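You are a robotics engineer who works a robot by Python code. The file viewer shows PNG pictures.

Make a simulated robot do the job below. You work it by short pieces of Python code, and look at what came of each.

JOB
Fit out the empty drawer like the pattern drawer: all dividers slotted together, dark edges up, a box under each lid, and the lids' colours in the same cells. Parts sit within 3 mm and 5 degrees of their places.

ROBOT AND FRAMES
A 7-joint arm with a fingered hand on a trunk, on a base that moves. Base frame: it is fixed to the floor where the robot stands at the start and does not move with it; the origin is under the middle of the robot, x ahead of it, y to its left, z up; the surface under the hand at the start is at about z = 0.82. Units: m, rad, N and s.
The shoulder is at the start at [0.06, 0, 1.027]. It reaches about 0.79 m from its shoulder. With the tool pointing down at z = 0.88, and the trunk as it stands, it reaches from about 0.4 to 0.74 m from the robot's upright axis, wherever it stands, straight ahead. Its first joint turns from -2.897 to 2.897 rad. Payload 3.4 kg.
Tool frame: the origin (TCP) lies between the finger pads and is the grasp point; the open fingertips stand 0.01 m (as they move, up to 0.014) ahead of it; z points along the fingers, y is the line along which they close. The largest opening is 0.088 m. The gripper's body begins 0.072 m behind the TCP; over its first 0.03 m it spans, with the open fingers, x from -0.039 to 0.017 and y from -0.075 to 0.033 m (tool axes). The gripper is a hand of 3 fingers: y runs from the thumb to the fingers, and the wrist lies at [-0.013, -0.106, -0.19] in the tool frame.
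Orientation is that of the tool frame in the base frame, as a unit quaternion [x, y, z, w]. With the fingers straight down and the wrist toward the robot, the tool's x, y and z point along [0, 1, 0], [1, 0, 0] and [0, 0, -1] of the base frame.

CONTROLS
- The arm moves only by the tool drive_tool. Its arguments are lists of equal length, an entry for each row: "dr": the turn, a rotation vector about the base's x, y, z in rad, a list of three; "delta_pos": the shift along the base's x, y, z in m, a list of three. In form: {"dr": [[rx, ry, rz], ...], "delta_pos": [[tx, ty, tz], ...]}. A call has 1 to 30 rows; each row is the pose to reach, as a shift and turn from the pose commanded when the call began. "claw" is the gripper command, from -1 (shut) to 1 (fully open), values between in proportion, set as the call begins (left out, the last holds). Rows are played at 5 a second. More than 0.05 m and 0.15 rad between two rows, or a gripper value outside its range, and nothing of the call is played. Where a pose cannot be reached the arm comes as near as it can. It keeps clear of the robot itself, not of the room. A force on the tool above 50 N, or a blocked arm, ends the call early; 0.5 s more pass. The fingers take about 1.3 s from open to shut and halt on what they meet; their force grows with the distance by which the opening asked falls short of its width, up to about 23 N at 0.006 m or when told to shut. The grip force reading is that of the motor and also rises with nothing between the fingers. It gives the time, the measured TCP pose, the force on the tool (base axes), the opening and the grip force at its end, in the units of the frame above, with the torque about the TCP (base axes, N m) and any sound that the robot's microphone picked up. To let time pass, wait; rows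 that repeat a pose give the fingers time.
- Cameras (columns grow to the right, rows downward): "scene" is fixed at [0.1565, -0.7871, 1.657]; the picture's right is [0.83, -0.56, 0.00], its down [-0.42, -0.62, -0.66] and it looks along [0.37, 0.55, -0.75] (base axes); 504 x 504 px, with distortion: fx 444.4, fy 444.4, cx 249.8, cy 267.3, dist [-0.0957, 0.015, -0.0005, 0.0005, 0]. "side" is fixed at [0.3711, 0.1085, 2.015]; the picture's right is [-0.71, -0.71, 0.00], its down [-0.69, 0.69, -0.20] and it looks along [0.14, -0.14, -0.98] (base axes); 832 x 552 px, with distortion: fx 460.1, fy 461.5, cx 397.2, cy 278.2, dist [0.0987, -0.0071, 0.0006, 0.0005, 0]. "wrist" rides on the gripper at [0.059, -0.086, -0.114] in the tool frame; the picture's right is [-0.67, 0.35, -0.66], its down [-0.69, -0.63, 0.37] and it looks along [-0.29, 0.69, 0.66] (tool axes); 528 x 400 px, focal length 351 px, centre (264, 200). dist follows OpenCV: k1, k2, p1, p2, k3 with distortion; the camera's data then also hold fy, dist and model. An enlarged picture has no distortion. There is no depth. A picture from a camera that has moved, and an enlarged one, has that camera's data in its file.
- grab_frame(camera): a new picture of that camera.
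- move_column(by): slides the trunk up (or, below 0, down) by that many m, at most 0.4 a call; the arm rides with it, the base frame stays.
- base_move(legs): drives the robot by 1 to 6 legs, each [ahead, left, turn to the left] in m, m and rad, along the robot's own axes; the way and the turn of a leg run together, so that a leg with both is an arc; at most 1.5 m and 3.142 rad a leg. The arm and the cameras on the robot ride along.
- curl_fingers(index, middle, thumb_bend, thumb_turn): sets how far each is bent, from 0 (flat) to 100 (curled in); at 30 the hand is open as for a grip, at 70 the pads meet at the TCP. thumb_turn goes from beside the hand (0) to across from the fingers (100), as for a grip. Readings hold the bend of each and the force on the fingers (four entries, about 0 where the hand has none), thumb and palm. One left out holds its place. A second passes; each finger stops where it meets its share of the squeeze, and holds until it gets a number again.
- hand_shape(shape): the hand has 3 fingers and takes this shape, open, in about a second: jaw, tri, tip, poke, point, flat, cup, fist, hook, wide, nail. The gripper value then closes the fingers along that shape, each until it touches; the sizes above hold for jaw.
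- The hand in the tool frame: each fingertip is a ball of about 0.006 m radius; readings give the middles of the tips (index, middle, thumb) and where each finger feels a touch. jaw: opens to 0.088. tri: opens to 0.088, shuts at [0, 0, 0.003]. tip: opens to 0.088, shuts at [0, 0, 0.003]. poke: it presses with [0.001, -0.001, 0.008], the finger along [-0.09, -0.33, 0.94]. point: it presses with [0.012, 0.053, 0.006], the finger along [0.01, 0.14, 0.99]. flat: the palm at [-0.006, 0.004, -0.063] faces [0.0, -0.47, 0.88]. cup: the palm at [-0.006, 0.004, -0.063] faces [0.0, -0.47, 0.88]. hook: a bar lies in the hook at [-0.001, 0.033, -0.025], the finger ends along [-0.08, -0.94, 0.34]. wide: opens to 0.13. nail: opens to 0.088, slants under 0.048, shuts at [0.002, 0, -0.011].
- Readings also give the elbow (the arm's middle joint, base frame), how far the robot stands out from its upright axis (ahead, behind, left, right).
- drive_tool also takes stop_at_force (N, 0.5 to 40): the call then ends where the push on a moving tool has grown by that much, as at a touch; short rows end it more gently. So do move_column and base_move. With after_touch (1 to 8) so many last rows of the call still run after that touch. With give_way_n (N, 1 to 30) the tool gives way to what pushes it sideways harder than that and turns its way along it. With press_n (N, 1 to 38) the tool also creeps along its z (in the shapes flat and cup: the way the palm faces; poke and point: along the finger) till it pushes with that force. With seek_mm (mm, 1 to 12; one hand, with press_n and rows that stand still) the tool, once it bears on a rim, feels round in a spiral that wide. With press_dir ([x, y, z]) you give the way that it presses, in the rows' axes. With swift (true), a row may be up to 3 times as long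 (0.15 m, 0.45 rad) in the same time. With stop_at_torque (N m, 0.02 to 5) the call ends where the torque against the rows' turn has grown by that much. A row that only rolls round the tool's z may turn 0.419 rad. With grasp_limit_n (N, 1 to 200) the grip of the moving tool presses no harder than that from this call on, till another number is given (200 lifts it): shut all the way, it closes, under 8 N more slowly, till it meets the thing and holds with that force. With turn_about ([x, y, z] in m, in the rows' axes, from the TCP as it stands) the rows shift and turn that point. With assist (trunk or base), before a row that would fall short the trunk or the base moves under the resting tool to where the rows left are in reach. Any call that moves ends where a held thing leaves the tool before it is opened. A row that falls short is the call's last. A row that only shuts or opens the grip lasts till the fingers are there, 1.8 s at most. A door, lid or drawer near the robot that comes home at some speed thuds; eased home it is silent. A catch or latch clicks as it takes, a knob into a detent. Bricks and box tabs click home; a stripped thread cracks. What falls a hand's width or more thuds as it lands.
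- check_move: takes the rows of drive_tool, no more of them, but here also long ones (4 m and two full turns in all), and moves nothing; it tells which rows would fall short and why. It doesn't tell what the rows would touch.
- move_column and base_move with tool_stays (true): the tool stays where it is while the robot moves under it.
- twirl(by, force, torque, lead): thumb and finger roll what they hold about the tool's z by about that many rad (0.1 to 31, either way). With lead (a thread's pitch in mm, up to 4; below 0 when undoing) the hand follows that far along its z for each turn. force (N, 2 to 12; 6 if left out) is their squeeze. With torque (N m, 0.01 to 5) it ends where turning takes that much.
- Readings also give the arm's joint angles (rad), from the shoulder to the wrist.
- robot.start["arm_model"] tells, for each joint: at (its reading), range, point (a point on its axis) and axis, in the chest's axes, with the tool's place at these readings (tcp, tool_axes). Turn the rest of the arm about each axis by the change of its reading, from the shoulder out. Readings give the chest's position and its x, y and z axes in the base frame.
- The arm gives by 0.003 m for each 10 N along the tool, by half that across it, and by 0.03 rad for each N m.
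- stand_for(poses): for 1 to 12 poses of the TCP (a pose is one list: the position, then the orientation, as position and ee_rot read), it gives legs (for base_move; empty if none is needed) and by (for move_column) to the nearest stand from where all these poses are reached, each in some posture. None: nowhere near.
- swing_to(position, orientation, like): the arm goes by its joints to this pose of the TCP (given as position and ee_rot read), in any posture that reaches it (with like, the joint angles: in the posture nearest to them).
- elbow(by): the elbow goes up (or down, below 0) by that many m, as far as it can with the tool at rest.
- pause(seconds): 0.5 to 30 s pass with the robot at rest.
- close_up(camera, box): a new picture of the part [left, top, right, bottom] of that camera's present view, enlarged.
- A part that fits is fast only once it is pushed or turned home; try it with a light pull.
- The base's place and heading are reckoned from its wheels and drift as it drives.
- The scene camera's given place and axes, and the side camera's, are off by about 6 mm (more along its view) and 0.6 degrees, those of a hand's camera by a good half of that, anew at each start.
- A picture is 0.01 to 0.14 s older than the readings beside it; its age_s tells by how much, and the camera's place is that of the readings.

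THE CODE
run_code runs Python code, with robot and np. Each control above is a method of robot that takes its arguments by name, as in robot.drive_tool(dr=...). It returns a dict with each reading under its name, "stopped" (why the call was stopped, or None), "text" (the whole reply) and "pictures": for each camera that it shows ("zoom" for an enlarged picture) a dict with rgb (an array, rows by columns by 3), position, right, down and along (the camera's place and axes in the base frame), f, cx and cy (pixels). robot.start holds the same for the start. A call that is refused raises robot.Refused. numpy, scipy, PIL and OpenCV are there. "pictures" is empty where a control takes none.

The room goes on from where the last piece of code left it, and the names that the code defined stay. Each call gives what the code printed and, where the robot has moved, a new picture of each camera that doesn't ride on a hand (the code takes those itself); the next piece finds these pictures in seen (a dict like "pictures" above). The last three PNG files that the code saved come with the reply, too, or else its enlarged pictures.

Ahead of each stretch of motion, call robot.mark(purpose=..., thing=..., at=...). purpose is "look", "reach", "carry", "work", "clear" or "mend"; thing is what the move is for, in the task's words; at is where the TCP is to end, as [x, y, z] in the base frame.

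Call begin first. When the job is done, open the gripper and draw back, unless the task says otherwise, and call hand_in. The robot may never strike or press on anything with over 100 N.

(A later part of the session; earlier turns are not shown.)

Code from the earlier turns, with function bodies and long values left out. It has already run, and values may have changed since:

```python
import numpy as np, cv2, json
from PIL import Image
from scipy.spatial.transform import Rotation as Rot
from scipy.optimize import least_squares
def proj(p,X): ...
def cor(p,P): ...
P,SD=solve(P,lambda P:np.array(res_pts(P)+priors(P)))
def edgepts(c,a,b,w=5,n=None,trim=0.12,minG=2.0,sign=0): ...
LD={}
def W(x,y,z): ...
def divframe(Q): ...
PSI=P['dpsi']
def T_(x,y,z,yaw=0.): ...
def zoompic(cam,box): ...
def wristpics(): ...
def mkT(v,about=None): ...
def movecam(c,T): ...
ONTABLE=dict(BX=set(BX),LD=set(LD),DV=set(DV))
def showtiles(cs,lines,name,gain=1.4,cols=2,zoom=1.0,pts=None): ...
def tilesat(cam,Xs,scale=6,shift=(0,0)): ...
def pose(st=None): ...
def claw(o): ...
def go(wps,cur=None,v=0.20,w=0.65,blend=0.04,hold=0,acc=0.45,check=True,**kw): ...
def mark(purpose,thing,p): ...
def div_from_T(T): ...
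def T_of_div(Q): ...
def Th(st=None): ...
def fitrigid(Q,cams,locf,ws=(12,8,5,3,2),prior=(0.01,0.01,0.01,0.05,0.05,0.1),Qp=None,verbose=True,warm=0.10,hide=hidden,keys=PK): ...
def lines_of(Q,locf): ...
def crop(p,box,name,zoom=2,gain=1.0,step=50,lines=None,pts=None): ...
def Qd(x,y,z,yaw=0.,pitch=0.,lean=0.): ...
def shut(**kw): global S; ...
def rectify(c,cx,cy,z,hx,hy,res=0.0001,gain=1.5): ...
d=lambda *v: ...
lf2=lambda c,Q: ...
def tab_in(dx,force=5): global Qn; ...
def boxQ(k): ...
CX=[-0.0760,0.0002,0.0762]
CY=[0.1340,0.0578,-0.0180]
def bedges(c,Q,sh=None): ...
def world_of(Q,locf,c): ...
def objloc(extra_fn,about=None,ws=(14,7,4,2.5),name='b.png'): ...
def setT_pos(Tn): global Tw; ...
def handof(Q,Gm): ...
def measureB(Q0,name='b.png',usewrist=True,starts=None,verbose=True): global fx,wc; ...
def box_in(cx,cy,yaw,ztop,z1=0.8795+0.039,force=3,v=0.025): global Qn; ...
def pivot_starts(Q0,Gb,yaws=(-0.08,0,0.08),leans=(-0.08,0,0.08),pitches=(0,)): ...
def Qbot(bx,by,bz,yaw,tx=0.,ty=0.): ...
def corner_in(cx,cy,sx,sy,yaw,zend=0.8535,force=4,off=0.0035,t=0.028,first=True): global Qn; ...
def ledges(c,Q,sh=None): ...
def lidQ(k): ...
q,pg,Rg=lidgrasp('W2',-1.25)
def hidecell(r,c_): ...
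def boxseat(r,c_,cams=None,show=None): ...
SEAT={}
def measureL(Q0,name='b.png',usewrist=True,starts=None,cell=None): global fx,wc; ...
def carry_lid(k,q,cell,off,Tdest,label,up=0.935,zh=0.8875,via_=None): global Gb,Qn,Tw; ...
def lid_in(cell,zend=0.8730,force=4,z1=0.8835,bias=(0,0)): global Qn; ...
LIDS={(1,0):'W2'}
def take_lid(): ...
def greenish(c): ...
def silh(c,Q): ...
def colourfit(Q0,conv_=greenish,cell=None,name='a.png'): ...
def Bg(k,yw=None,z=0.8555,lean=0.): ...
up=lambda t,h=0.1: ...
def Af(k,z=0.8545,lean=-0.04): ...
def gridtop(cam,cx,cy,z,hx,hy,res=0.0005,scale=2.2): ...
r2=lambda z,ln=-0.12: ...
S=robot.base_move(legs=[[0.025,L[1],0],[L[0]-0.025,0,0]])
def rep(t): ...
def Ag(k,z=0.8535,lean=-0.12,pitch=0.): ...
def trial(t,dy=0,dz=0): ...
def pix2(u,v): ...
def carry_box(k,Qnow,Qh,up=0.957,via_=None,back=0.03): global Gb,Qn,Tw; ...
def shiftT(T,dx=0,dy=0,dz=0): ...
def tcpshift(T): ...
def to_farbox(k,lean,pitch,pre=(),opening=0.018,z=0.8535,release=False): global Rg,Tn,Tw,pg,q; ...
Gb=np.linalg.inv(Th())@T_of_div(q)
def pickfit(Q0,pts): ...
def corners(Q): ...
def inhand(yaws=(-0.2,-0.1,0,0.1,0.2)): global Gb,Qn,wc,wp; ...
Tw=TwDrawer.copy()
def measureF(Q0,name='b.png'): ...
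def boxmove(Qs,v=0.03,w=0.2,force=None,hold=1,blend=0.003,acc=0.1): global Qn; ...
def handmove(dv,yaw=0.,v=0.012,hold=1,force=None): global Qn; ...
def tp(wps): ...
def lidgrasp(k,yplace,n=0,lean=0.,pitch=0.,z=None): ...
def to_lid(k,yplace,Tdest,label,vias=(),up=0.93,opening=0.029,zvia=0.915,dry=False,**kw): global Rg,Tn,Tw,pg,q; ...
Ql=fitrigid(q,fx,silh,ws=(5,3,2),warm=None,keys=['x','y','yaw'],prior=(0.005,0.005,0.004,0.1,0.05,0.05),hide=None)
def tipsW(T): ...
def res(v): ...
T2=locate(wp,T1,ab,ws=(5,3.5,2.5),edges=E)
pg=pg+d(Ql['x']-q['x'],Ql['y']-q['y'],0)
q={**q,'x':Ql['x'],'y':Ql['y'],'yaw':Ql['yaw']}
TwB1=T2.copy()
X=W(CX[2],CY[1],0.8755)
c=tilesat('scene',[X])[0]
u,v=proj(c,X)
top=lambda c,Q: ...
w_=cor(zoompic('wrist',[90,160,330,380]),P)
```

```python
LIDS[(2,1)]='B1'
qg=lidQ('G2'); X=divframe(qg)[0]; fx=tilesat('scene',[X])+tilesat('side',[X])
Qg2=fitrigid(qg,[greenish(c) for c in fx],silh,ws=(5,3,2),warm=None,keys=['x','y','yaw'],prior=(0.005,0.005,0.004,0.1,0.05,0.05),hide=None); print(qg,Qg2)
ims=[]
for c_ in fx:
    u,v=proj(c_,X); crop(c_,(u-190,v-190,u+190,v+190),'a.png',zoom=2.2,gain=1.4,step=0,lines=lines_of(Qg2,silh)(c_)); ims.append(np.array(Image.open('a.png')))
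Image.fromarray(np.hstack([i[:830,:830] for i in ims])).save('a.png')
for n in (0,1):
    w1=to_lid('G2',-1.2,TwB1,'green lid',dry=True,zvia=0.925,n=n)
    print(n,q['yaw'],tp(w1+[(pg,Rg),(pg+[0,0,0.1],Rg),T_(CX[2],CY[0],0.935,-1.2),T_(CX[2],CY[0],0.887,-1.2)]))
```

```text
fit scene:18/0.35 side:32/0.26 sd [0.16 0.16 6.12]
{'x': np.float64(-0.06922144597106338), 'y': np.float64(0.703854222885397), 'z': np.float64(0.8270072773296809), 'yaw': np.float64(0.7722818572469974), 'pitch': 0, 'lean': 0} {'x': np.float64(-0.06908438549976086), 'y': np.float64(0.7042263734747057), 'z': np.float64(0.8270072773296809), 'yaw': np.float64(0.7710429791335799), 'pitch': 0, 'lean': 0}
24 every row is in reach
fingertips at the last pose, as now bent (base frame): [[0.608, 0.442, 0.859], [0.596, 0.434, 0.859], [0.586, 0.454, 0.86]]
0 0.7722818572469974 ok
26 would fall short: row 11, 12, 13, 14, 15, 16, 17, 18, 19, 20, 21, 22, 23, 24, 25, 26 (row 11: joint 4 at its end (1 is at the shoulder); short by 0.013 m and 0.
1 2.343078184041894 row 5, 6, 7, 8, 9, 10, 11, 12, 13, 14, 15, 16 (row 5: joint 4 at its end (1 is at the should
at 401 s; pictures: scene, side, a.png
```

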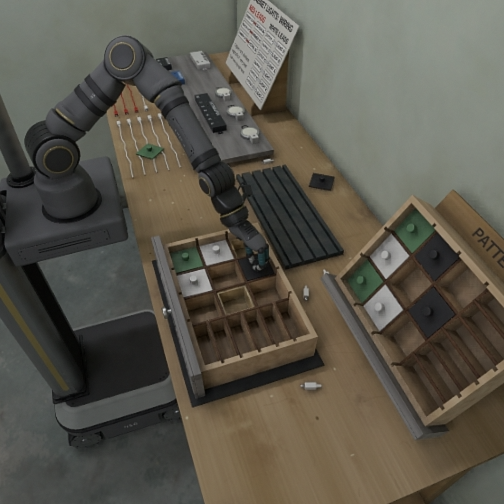

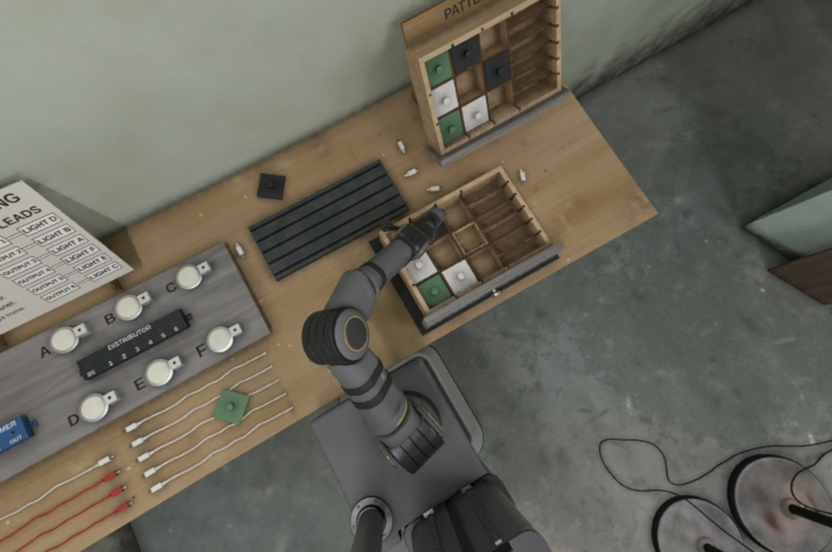

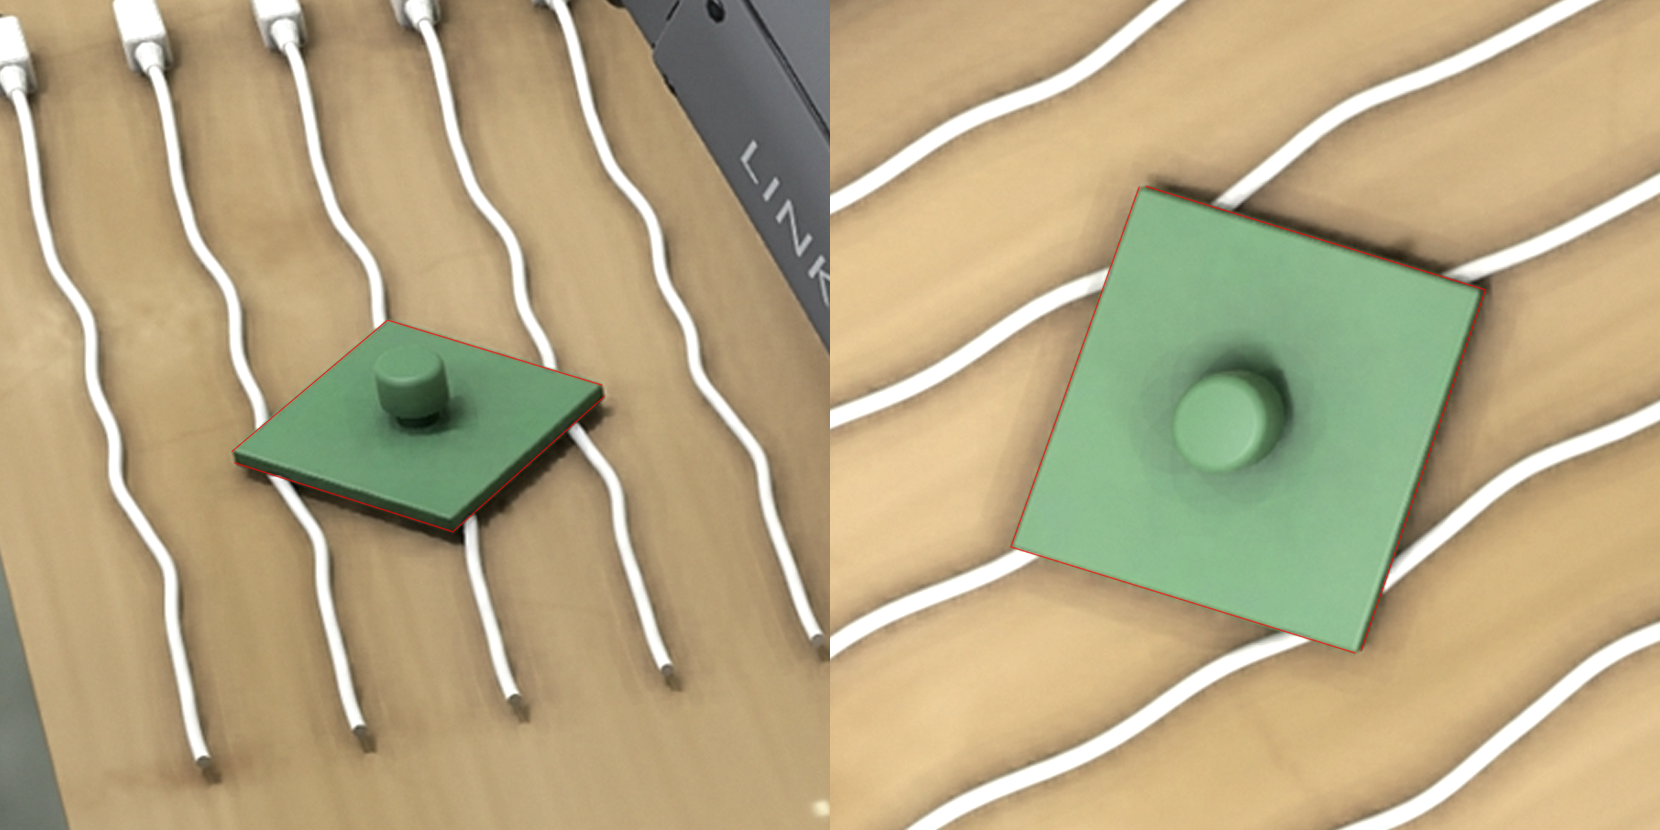

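```python
to_lid('G2',-1.2,TwB1,'green lid',zvia=0.925,n=0)
print(S['elbow'])
```

```text
24 every row is in reach
fingertips at the last pose, as now bent (base frame): [[0.608, 0.442, 0.859], [0.596, 0.434, 0.859], [0.586, 0.454, 0.86]]
t 407.0 tcp [-0.0703  0.7052  0.861 ] rpy [ 0.0011  0.0029 -0.4278] F [0.4, 0.0, 0.2] M [0.0, -0.02, 0.01] open 0.0299 grip 0.0 q [-1.787, 0.876, -0.691, 1.77, -0.185, 0.73, 1.854] trunk [-0.581, 0.009] | stop: None []
locate n 52 med 0.4 inl 0.75 d mm/mrad [  0.2    1.35  -1.54 -21.95  20.11  -1.18]
[-0.16  1.35 -1.54]
[0.3005, 0.3782, 1.2533]
at 407 s; pictures: scene, side, b.png
```

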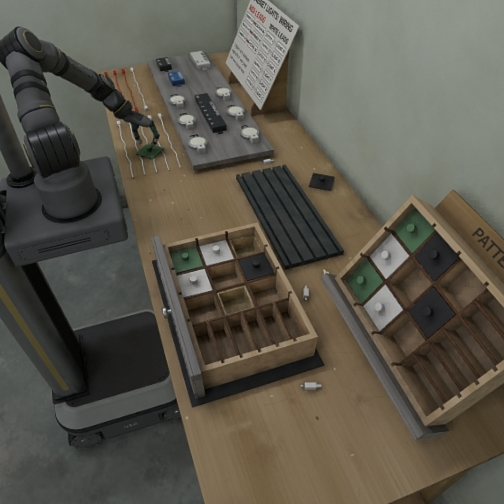

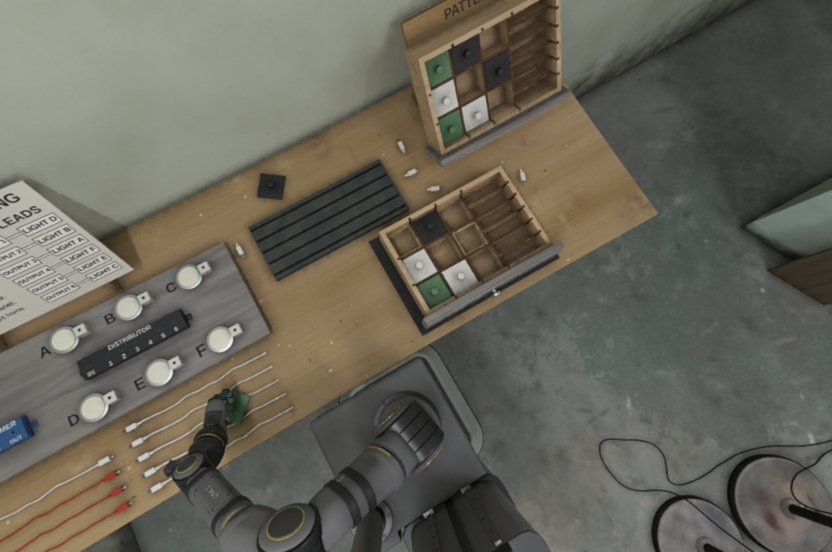

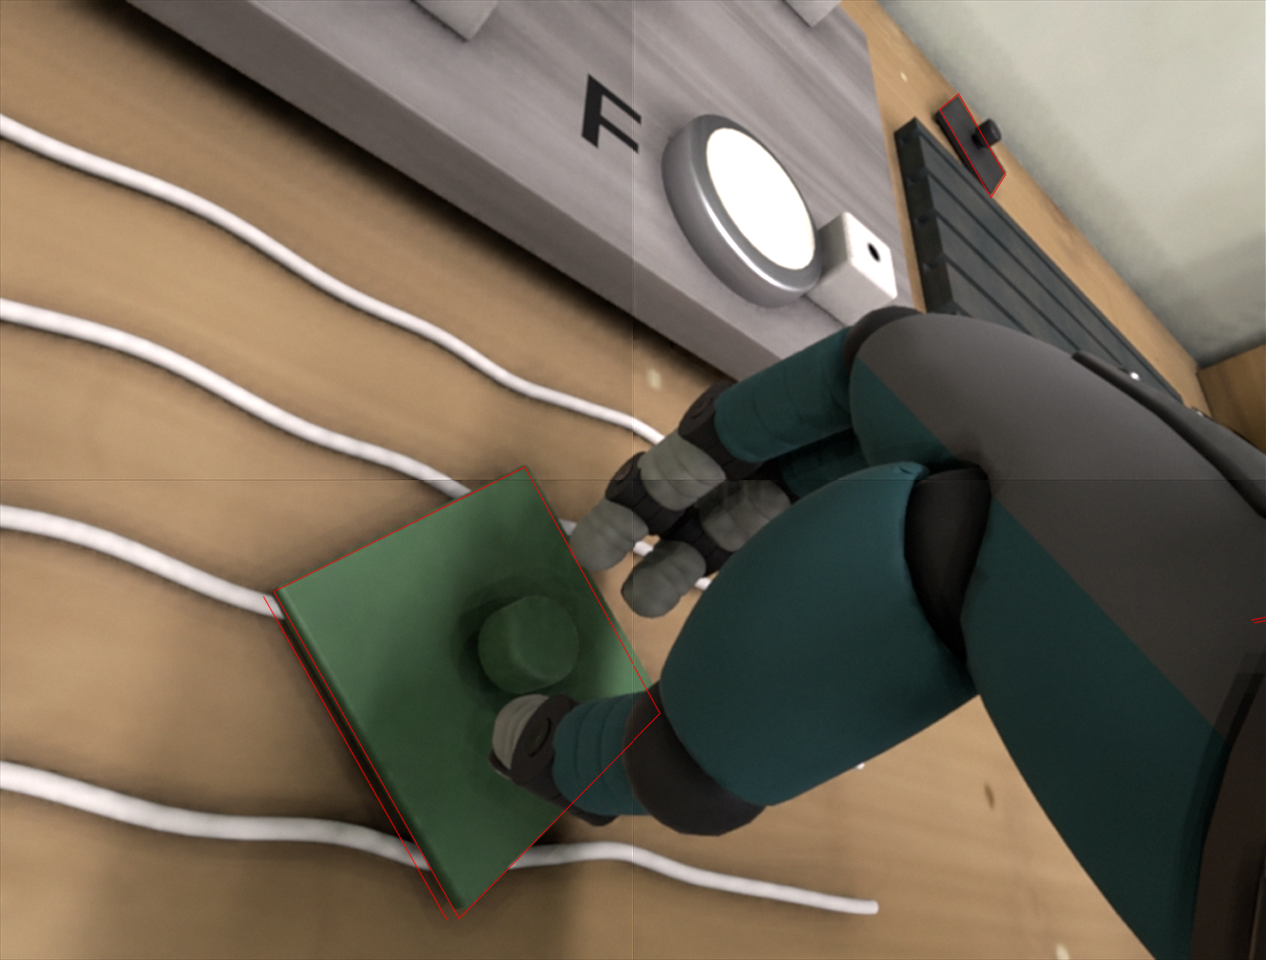

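```python
def locate2(pics,Tw0,about,edges,ws=(8,5,3.5,2.5),rp=0.005,tp_=0.01):
    cs=[cor(p,P) for p in pics]; v=np.zeros(6); E=edges
    for w in ws:
        T=mkT(v,about)@Tw0; data=[]
        for ci,c in enumerate(cs):
            c2=movecam(c,T); A=[];B=[];U=[]
            for e in E:
                for u in edgepts(c2,e[0],e[1],w=w): A.append(e[0]);B.append(e[1]);U.append(u)
            if len(U): data.append((ci,np.array(A),np.array(B),np.array(U)))
        def res(v):
            T=mkT(v,about)@Tw0; r=[]
            for ci,A,B,U in data:
                c2=movecam(cs[ci],T); a=proj(c2,A); t=proj(c2,B)-a; t/=np.linalg.norm(t,axis=1)[:,None]
                r.append((U-a)[:,1]*t[:,0]-(U-a)[:,0]*t[:,1])
            return np.concatenate(r+[v[:3]/tp_,v[3:]/rp])
        s=least_squares(res,v,x_scale=0.001,loss='soft_l1',f_scale=max(0.6,w/4)); v=s.x
    r=s.fun; print('locate2 n',len(r),'med',np.median(np.abs(r)).round(2),'inl',(np.abs(r)<1).mean().round(2),'d mm/mrad',(v*1000).round(2))
    return mkT(v,about)@Tw0
wp=wristpics(); c=movecam(cor(wp[0],P),Tw); Qg2['yaw']=Qg2['yaw']
E=world_of(Qg2,silh,c); gp=[greenish(p_) for p_ in wp]
T2=locate2(gp,Tw,pose()[0],E,ws=(14,8,5,3),rp=0.003); print(tcpshift(T2))
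showtiles([movecam(cor(p_,P),T2) for p_ in wp],[e[:2] for e in E]+world_of(lidQ('B2'),silh,c),'b.png',gain=1.8,zoom=1.2)
```

```text
locate2 n 44 med 0.15 inl 0.91 d mm/mrad [-1.38  2.11 -1.47 -0.33 -1.21 -1.71]
[-1.88  1.67 -1.47]
at 407 s; pictures: b.png
```

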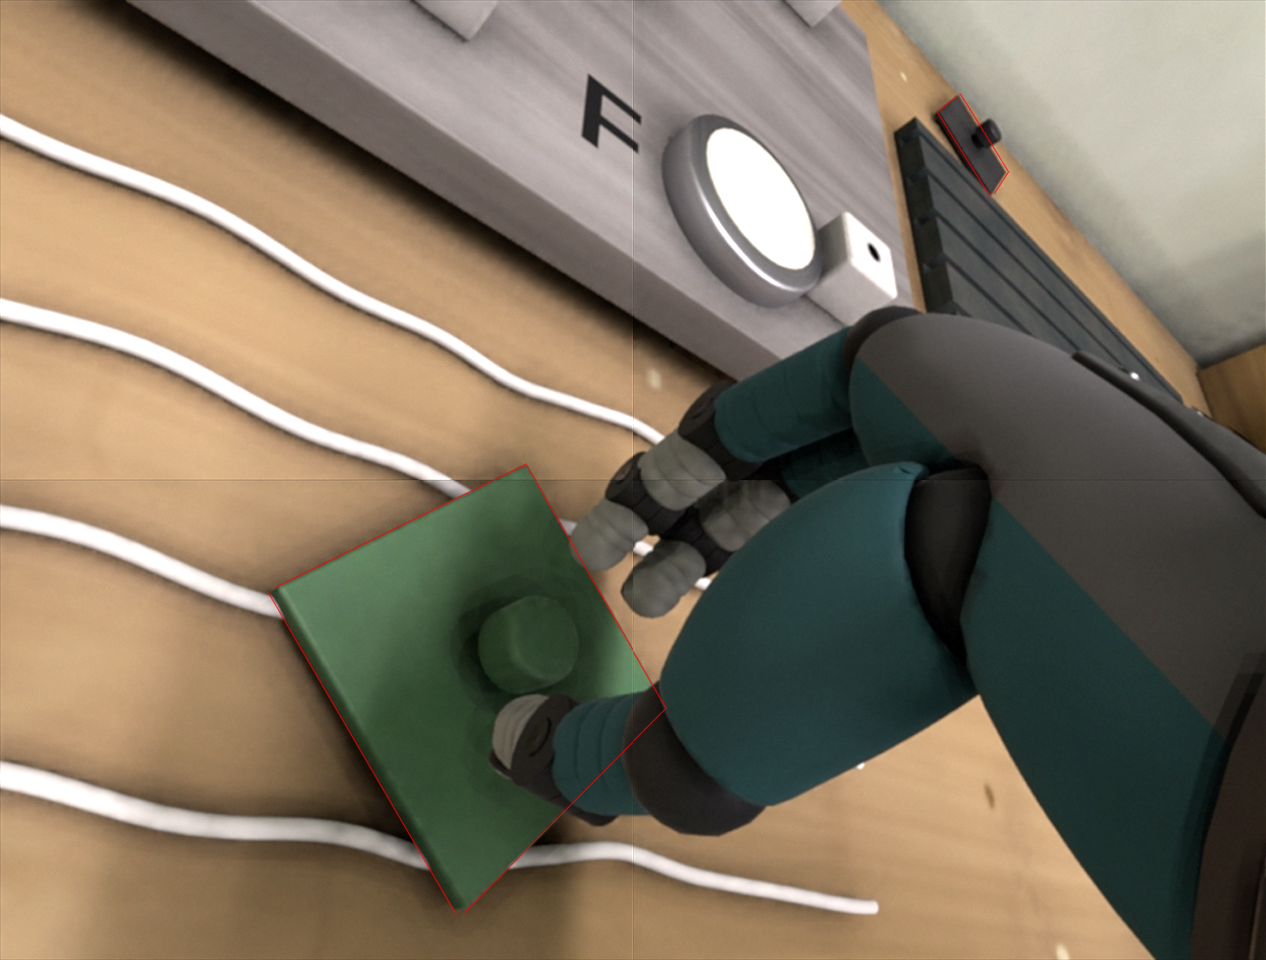

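```python
Tn=T2; pg=pg+d(Qg2['x']-q['x'],Qg2['y']-q['y'],0); q={**q,'x':Qg2['x'],'y':Qg2['y'],'yaw':Qg2['yaw']}
TwDL=shiftT(TwB1,0.0001,-0.0010,-0.0014)
if take_lid():
    carry_lid('G2',q,(2,0),(-0.006,-0.006),TwDL,'green lid')
    Qc=colourfit(div_from_T(Th()@Gb))
```

```text
t 408.5 tcp [-0.0663  0.707   0.8416] rpy [-0.0015 -0.0026 -0.4314] F [0.1, 0.0, -0.6] M [-0.01, 0.02, 0.0] open 0.0299 grip 0.0 q [-1.768, 0.93, -0.677, 1.752, -0.176, 0.696, 1.866] trunk [-0.581, 0.009] | stop: None []
t 410.0 tcp [-0.066   0.7075  0.8412] rpy [-0.0005 -0.0052 -0.4277] F [-1.0, 0.2, 0.1] M [0.01, 0.0, 0.02] open 0.0078 grip 10.6 q [-1.77, 0.935, -0.679, 1.749, -0.176, 0.698, 1.869] trunk [-0.581, 0.009] | stop: None ['mean force: [0.02, 0.23, 0.01]', 'touch: [[0.0025, 0.0051, 0.0041], [-0.0067, 0.0086, 0.0046], [-0.0011, -0.0083, 0.0027]]']
[5.7, 3.5, 0.1, 0.0, 9.0, 0.1] [[0.0046, 0.0075, 0.0045], [-0.0092, 0.0113, 0.0029], [0.0003, -0.0119, 0.0031]]
[[0.0025, 0.0051, 0.0041], [-0.0067, 0.0086, 0.0046], [-0.0011, -0.0083, 0.0027]] 0.0078
at 410 s; pictures: scene, side
```

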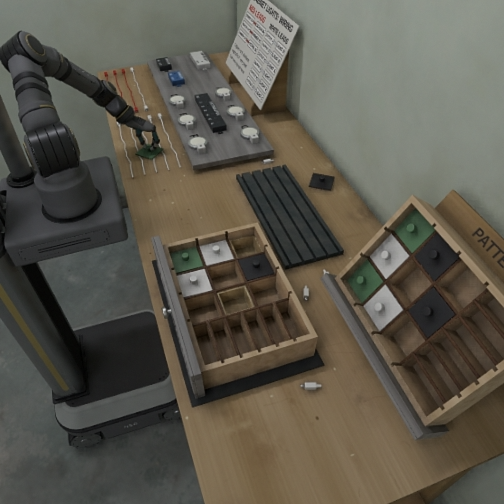

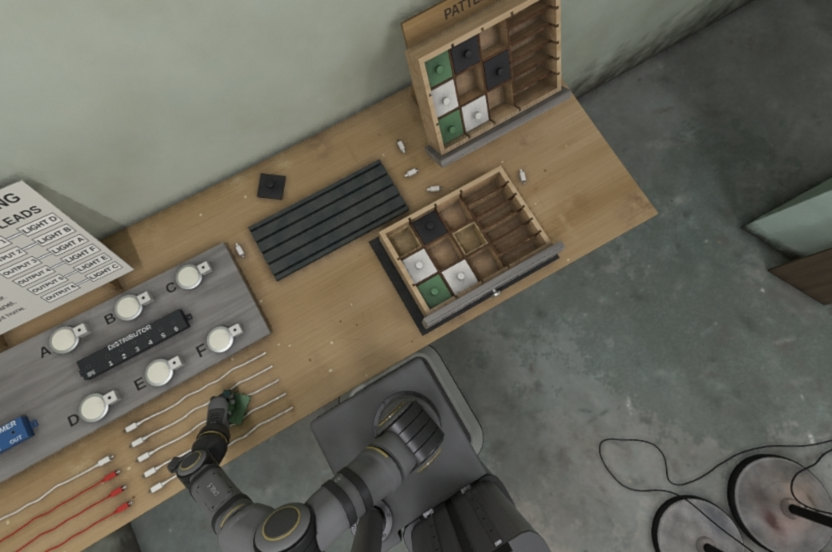

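```python
wp=wristpics(); wc=[{**movecam(cor(p_,P),Tw),'ws':2.0,'sg':2.0} for p_ in wp]
Qc=fitrigid(q,[greenish(c) for c in wc],silh,ws=(8,5,3,2),warm=None,keys=['x','y','yaw','z'],prior=(0.005,0.005,0.002,0.1,0.05,0.05),hide=None); print(q,'\n',Qc)
showtiles(wc,lambda c:lines_of(Qc,silh)(c),'b.png',gain=1.8,zoom=1.2)
```

```text
fit wrist:37/0.07 wrist:7/1.12 sd [0.17 0.22 5.69 0.39]
{'x': np.float64(-0.06908438549976086), 'y': np.float64(0.7042263734747057), 'z': np.float64(0.8270072773296809), 'yaw': np.float64(0.7710429791335799), 'pitch': 0, 'lean': 0} 
 {'x': np.float64(-0.07116544232062917), 'y': np.float64(0.7042318207260646), 'z': np.float64(0.827120220701684), 'yaw': np.float64(0.7732296418822676), 'pitch': 0, 'lean': 0}
at 410 s; pictures: b.png
```

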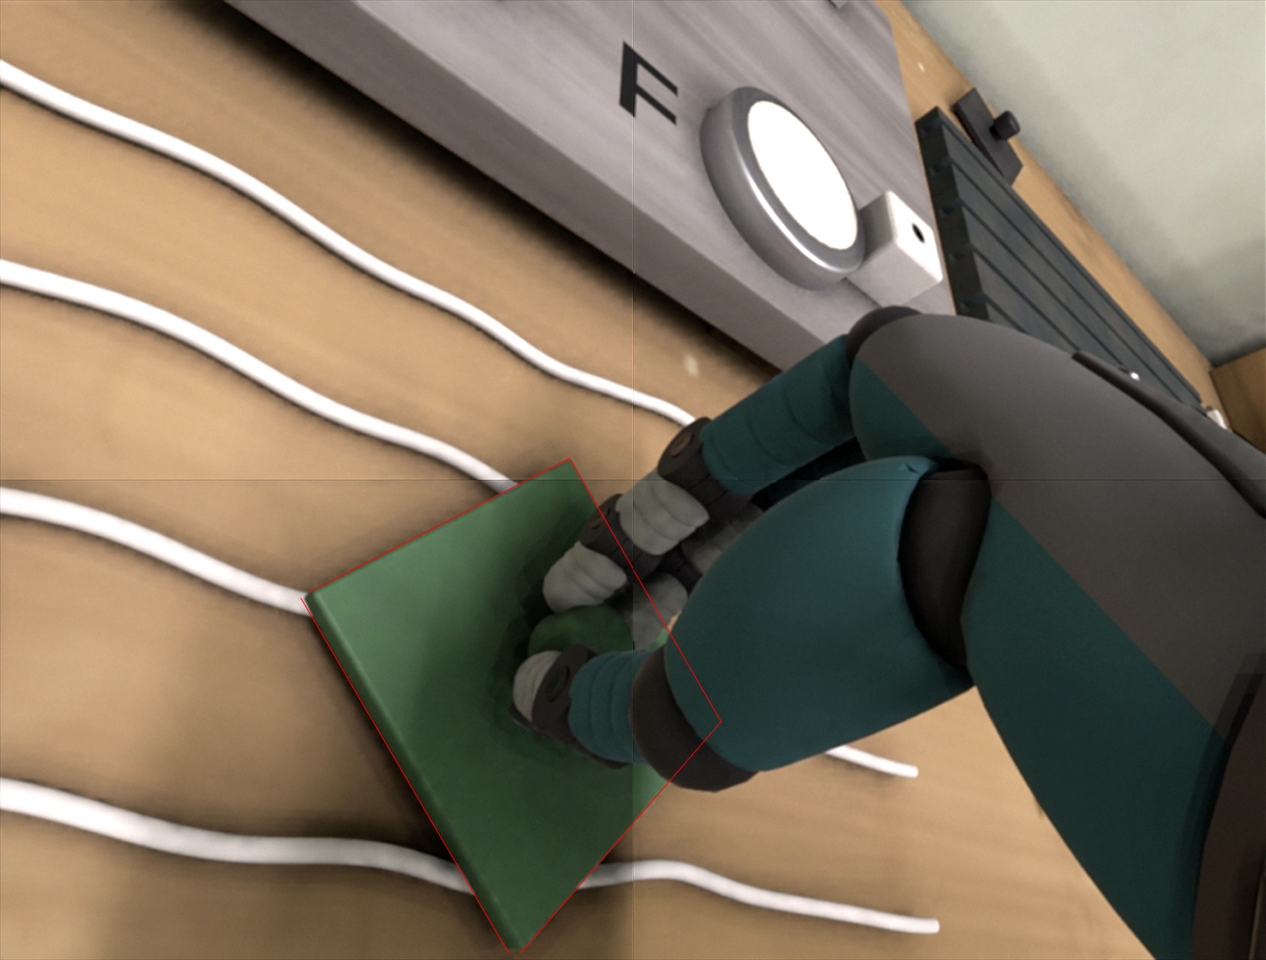

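```python
q={**q,'x':Qc['x'],'y':Qc['y'],'yaw':Qc['yaw']}
carry_lid('G2',q,(2,0),(-0.0065,-0.0065),TwDL,'green lid')
Qc=colourfit(div_from_T(Th()@Gb))
```

```text
G [-0.0051 -0.0034  0.0142]
t 411.8 tcp [-0.05    0.6417  0.9347] rpy [ 0.005  -0.0032 -0.5173] F [0.9, 0.5, -0.4] M [-0.02, 0.0, -0.02] open 0.0 grip 7.2 q [-1.868, 0.576, -0.869, 2.002, -0.309, 0.78, 1.827] trunk [-0.581, 0.009] | stop: stopped in row 7: the held thing left the tool; the commanded pose is now the measured one ['stopped in row 7: the held thing left the tool; the commanded pose is now the measured one']
Traceback (most recent call last):
  File "code220", line 2, in <module>
    carry_lid('G2',q,(2,0),(-0.0065,-0.0065),TwDL,'green lid')
    ~~~~~~~~~^^^^^^^^^^^^^^^^^^^^^^^^^^^^^^^^^^^^^^^^^^^^^^^^^
  File "code152", line 26, in carry_lid
    Tw=Tdest.copy(); print(S['finger forces'],S['touch'])
                                              ~^^^^^^^^^
KeyError: 'touch'
at 412 s; pictures: scene, side
```

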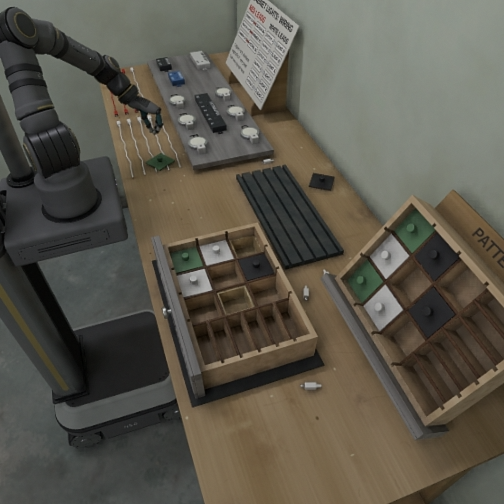

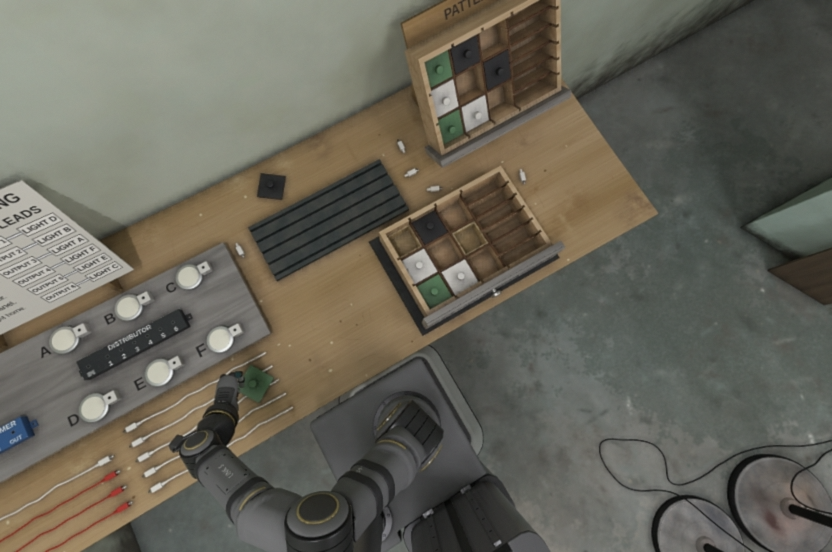

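```python
print(S['text'])
TwG2=T2.copy(); Tw=TwG2.copy()
X=W(-0.045,0.635,0.827); fx=tilesat('scene',[X])+tilesat('side',[X])
ims=[]
for c_ in fx:
    u,v=proj(c_,X); crop(c_,(u-190,v-190,u+190,v+190),'a.png',zoom=2.2,gain=1.4,step=0); ims.append(np.array(Image.open('a.png')))
Image.fromarray(np.hstack([i[:830,:830] for i in ims])).save('a.png')
Image.fromarray(rectify(fx[1],-0.045,0.635,0.827,0.07,0.07,res=0.0002)).save('b.png')
```

```text
time_s: 411.8
position: [0.598, 0.3761, 0.9374]
ee_rot: [0.924, 0.383, 0.004, 0.0]
contact_force: [0.9, 0.5, -0.4]
wrist_torque: [-0.02, 0.0, -0.02]
opening: 0.0
grasp_force: 7.2
shape: jaw
bend: [70.0, 70.0, 70.0, 100.0]
finger forces: [0.0, 0.0, 0.0, 0.1, 0.1, 0.0]
fingertips: [[0.0045, 0.004, 0.0039], [-0.0089, 0.0043, 0.0036], [0.0005, -0.0061, 0.0023]]
joint angles: [-1.868, 0.576, -0.869, 2.002, -0.309, 0.78, 1.827]
elbow: [0.2901, 0.3243, 1.3183]
joints allow a turn about the tool's z of: [2.269, -5.76]
trunk travel left (down, up): [-0.581, 0.009]
robot x, y, heading: [0.2133, 0.1782, -0.262]
stands out: [0.358, 0.261, 0.412, 0.281]
chest position: [0.2105, 0.1815, 1.1081]
chest axes: [[0.9651, -0.2619, 0.0009], [0.2619, 0.9651, -0.0018], [-0.0004, 0.002, 1.0]]
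stops so far: 1
stopped in row 7: the held thing left the tool; the commanded pose is now the measured one
at 412 s; pictures: a.png, b.png
```

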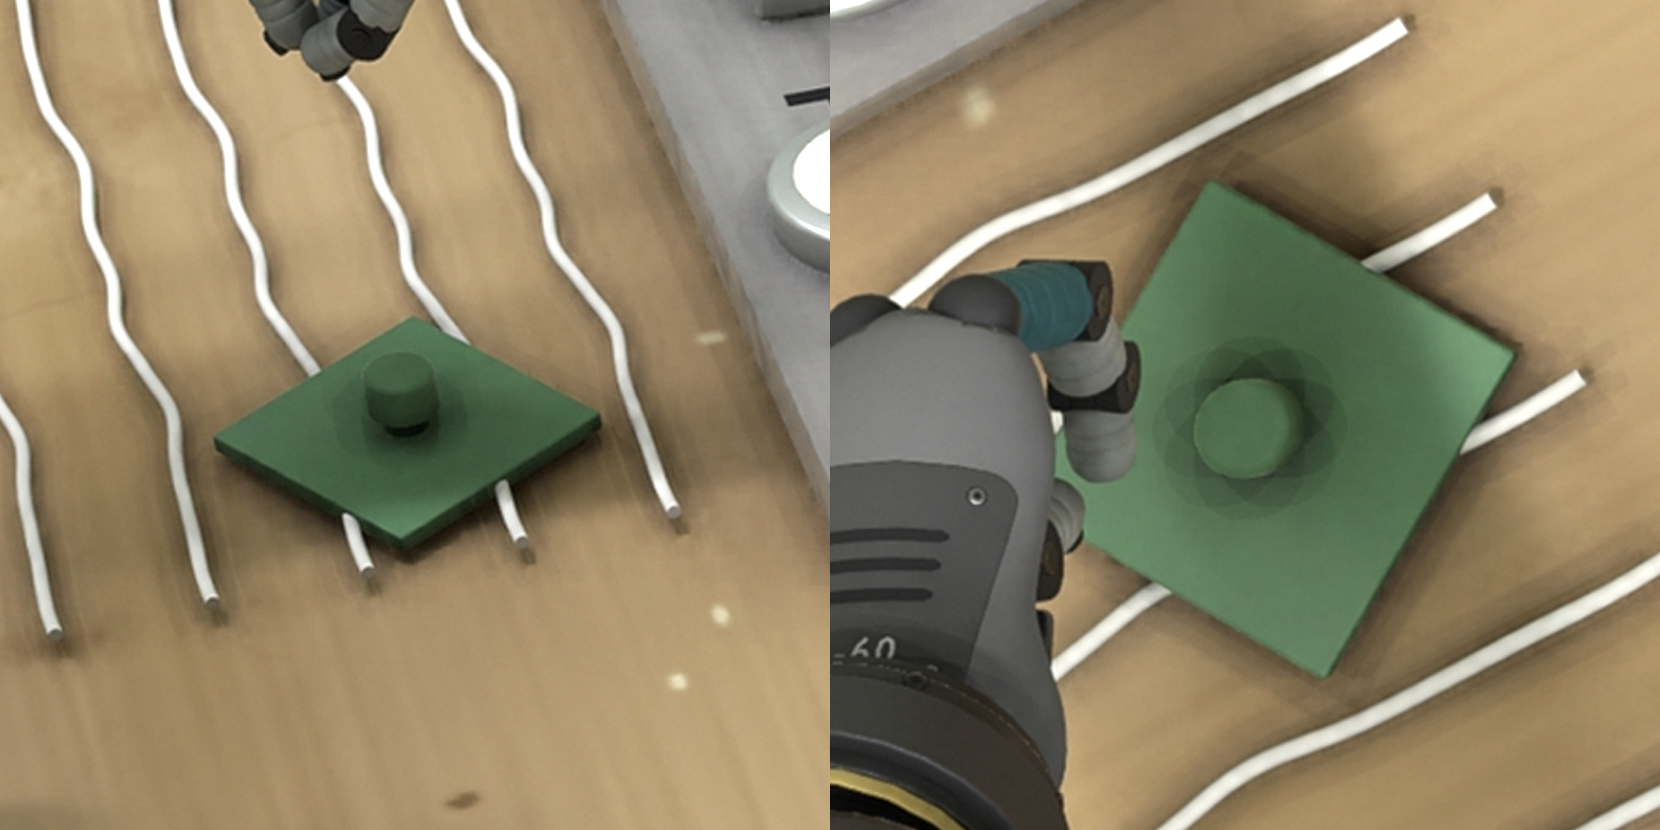

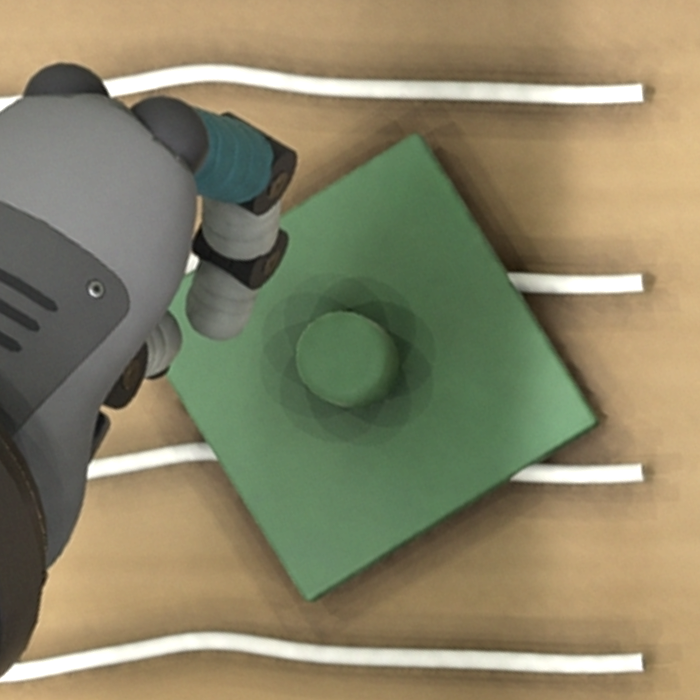

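```python
Qg2=fitrigid(Qd(-0.0484,0.6322,0.8270,0.561,0,0),[greenish(c) for c in fx],silh,ws=(5,3,2),warm=None,keys=['x','y','yaw'],prior=(0.005,0.005,0.004,0.1,0.05,0.05),hide=None); print(Qg2)
w_=W(Qg2['x'],Qg2['y'],0.827); LD['G2'].update(x=w_[0],y=w_[1],a=Qg2['yaw']+PSI); ONTABLE['LD'].add('G2')
q,pg,Rg=lidgrasp('G2',-1.2); pg=pg-0.0006*Rg[:,0]
mark('mend','green lid',pg)
go([(np.r_[pg[:2],0.895],Rg),(pg+[0,0,0.018],Rg)],v=0.09,acc=0.3,blend=0.02,hold=1,claw=claw(0.029))
def greenloc(name='b.png'):
    global wp
    wp=wristpics(); c=movecam(cor(wp[0],P),Tw); E=world_of(q,silh,c)
    T=locate2([greenish(p_) for p_ in wp],Tw,pose()[0],E,ws=(14,8,5,3),rp=0.003); print(tcpshift(T))
    showtiles([movecam(cor(p_,P),T) for p_ in wp],[e[:2] for e in E],name,gain=1.8,zoom=1.0)
    p=T[:3,:3]@np.array(S['position'])+T[:3,3]; R=T[:3,:3]@Rot.from_quat(S['ee_rot']).as_matrix()
    print('lid centre in tool',(R.T@(divframe(q)[0]-p)).round(4),S['fingertips'],S['opening']); return T
Tn=greenloc()
```

```text
fit scene:18/0.42 side:27/0.30 sd [0.17 0.21 8.71]
{'x': np.float64(-0.04821365086981918), 'y': np.float64(0.6329444928103654), 'z': 0.827, 'yaw': np.float64(0.5584534365531864), 'pitch': 0, 'lean': 0}
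t 413.6 tcp [-0.0462  0.634   0.8607] rpy [ 0.0022  0.0036 -0.6367] F [0.2, 0.5, -0.5] M [-0.03, 0.02, 0.01] open 0.0282 grip 0.0 q [-1.747, 0.806, -0.75, 1.95, -0.176, 0.688, 1.92] trunk [-0.581, 0.009] | stop: None []
locate2 n 49 med 0.15 inl 0.98 d mm/mrad [ 0.07 -1.05  0.47  0.06  0.63  0.42]
[ 0.34 -0.99  0.47]
lid centre in tool [-0.0015 -0.0017  0.0342] [[0.0046, 0.0204, 0.003], [-0.0091, 0.0202, 0.0031], [-0.0006, -0.0211, 0.0032]] 0.0282
at 414 s; pictures: scene, side, b.png
```

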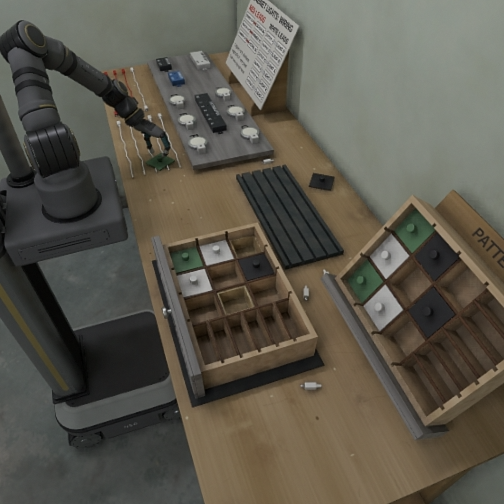

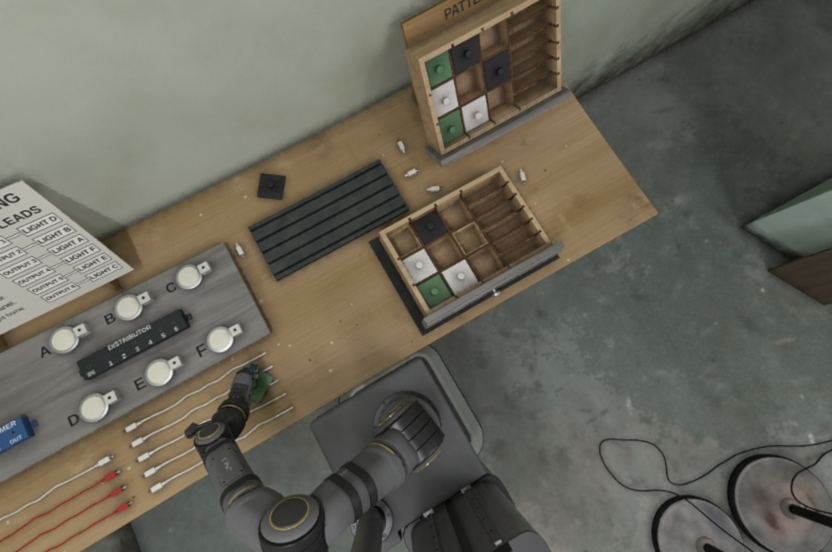

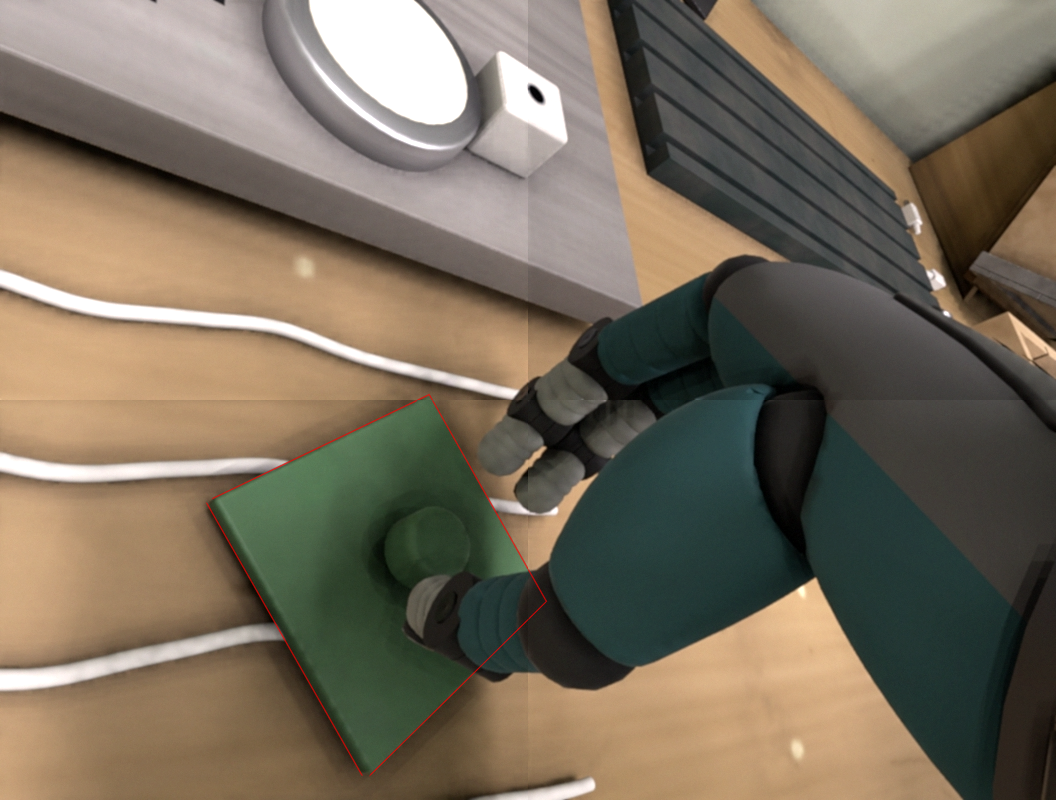

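```python
setT_pos(Tn); go([(pg+0.0005*Rg[:,1]-[0,0,0.0005],Rg)],v=0.06,acc=0.25)
Tn=greenloc()
```

```text
t 414.8 tcp [-0.0471  0.6338  0.8403] rpy [ 0.0015  0.0017 -0.643 ] F [0.1, 0.1, -0.9] M [-0.02, 0.01, 0.02] open 0.0282 grip 0.1 q [-1.724, 0.871, -0.719, 1.925, -0.152, 0.66, 1.941] trunk [-0.581, 0.009] | stop: None []
locate2 n 41 med 0.18 inl 0.93 d mm/mrad [-0.89 -1.49  0.2   1.33  0.12  1.95]
[-0.46 -1.67  0.2 ]
lid centre in tool [ 0.0002 -0.0009  0.0135] [[0.0046, 0.0204, 0.003], [-0.0091, 0.0202, 0.0031], [-0.0006, -0.0211, 0.0032]] 0.0282
at 415 s; pictures: scene, side, b.png
```

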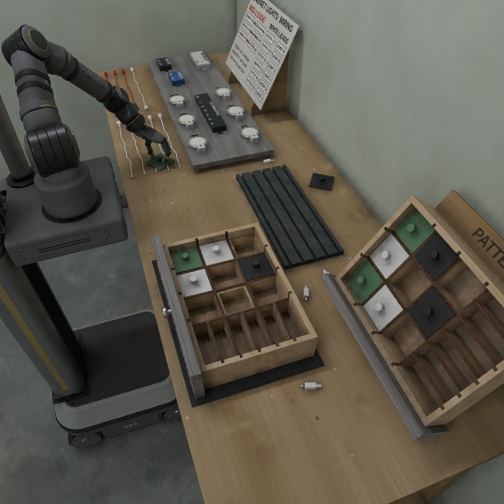

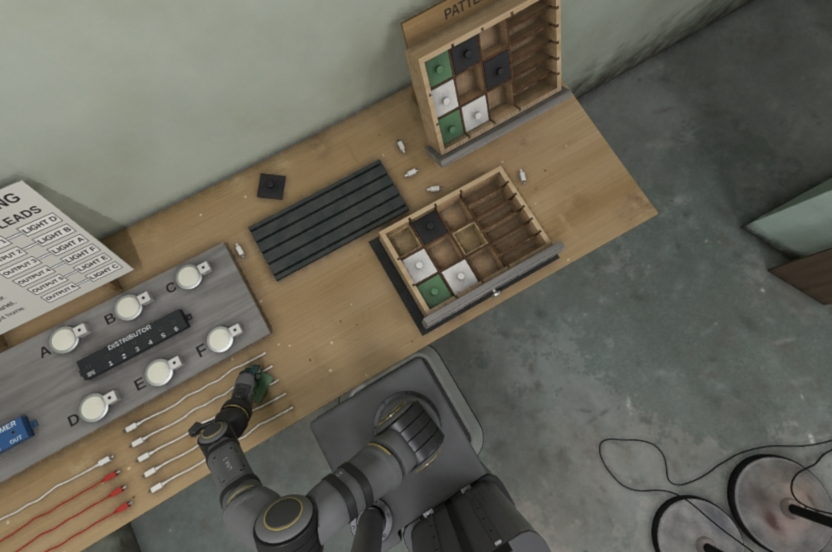

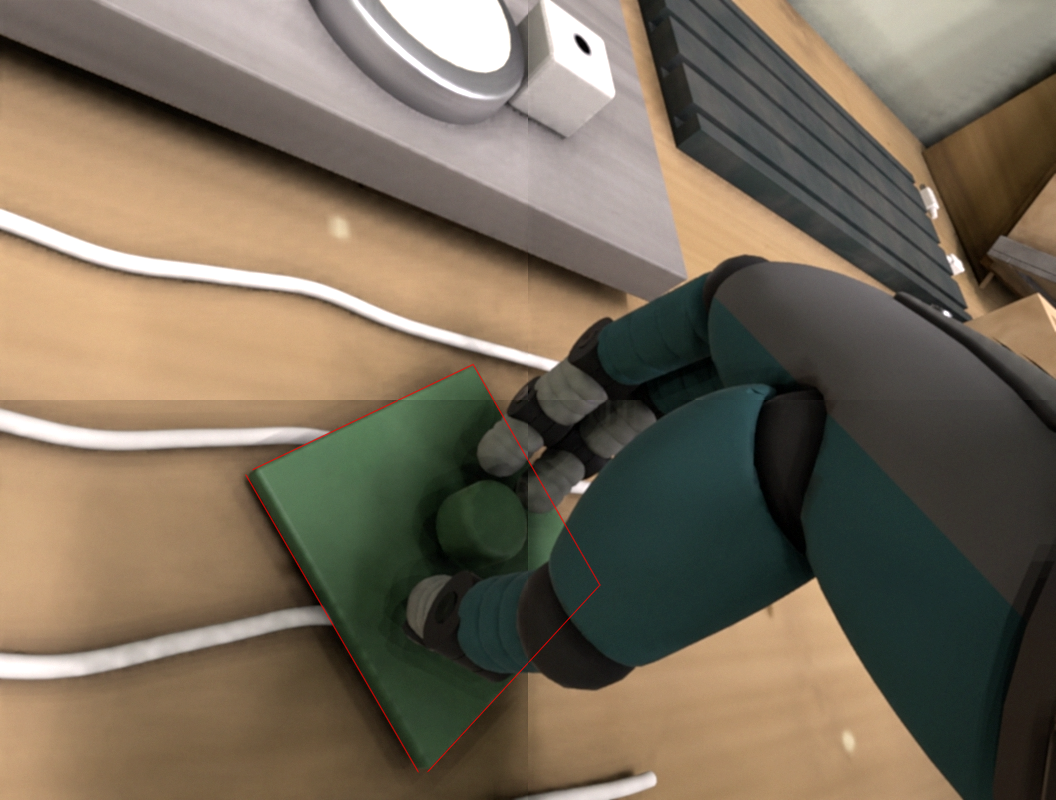

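```python
setT_pos(Tn); shut(grasp_limit_n=14); print(S['touch'],S['opening'])
wp=wristpics(); wc=[{**movecam(cor(p_,P),Tw),'ws':2.0,'sg':2.0} for p_ in wp]
Qc=fitrigid(q,[greenish(c) for c in wc],silh,ws=(8,5,3,2),warm=None,keys=['x','y','yaw','z'],prior=(0.005,0.005,0.002,0.1,0.05,0.05),hide=None); print(q,'\n',Qc)
print((np.linalg.inv(Th())@T_of_div(Qc))[:3,3].round(4))
showtiles(wc,lambda c:lines_of(Qc,silh)(c),'b.png',gain=1.8,zoom=1.0)
```

```text
t 416.5 tcp [-0.049   0.6324  0.8402] rpy [ 0.0009 -0.0002 -0.643 ] F [-0.2, 0.3, -0.1] M [-0.07, -0.01, -0.02] open 0.0095 grip 14.3 q [-1.728, 0.871, -0.719, 1.927, -0.152, 0.661, 1.943] trunk [-0.581, 0.009] | stop: None ['mean force: [0.2, -0.24, 0.3]', 'touch: [[0.0046, 0.0101, 0.0035], [-0.0078, 0.007, 0.0027], [0.0009, -0.0068, 0.0027]]']
[9.3, 4.2, 0.1, 0.1, 12.7, 0.0] [[0.005, 0.013, 0.0025], [-0.0098, 0.0088, 0.0038], [0.0004, -0.0103, 0.0022]]
[[0.0046, 0.0101, 0.0035], [-0.0078, 0.007, 0.0027], [0.0009, -0.0068, 0.0027]] 0.0095
fit wrist:3/0.04 wrist:32/0.10 wrist:6/0.48 sd [0.16 0.28 5.32 0.52]
{'x': np.float64(-0.04821365086981915), 'y': np.float64(0.6329444928103652), 'z': np.float64(0.8270072773296809), 'yaw': np.float64(0.5584534365531864), 'pitch': 0, 'lean': 0} 
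 {'x': np.float64(-0.049227172528770735), 'y': np.float64(0.6319450819081901), 'z': np.float64(0.8290489637246795), 'yaw': np.float64(0.549848427089711), 'pitch': 0, 'lean': 0}
[-0.0005  0.0001  0.0111]
at 417 s; pictures: scene, side, b.png
```

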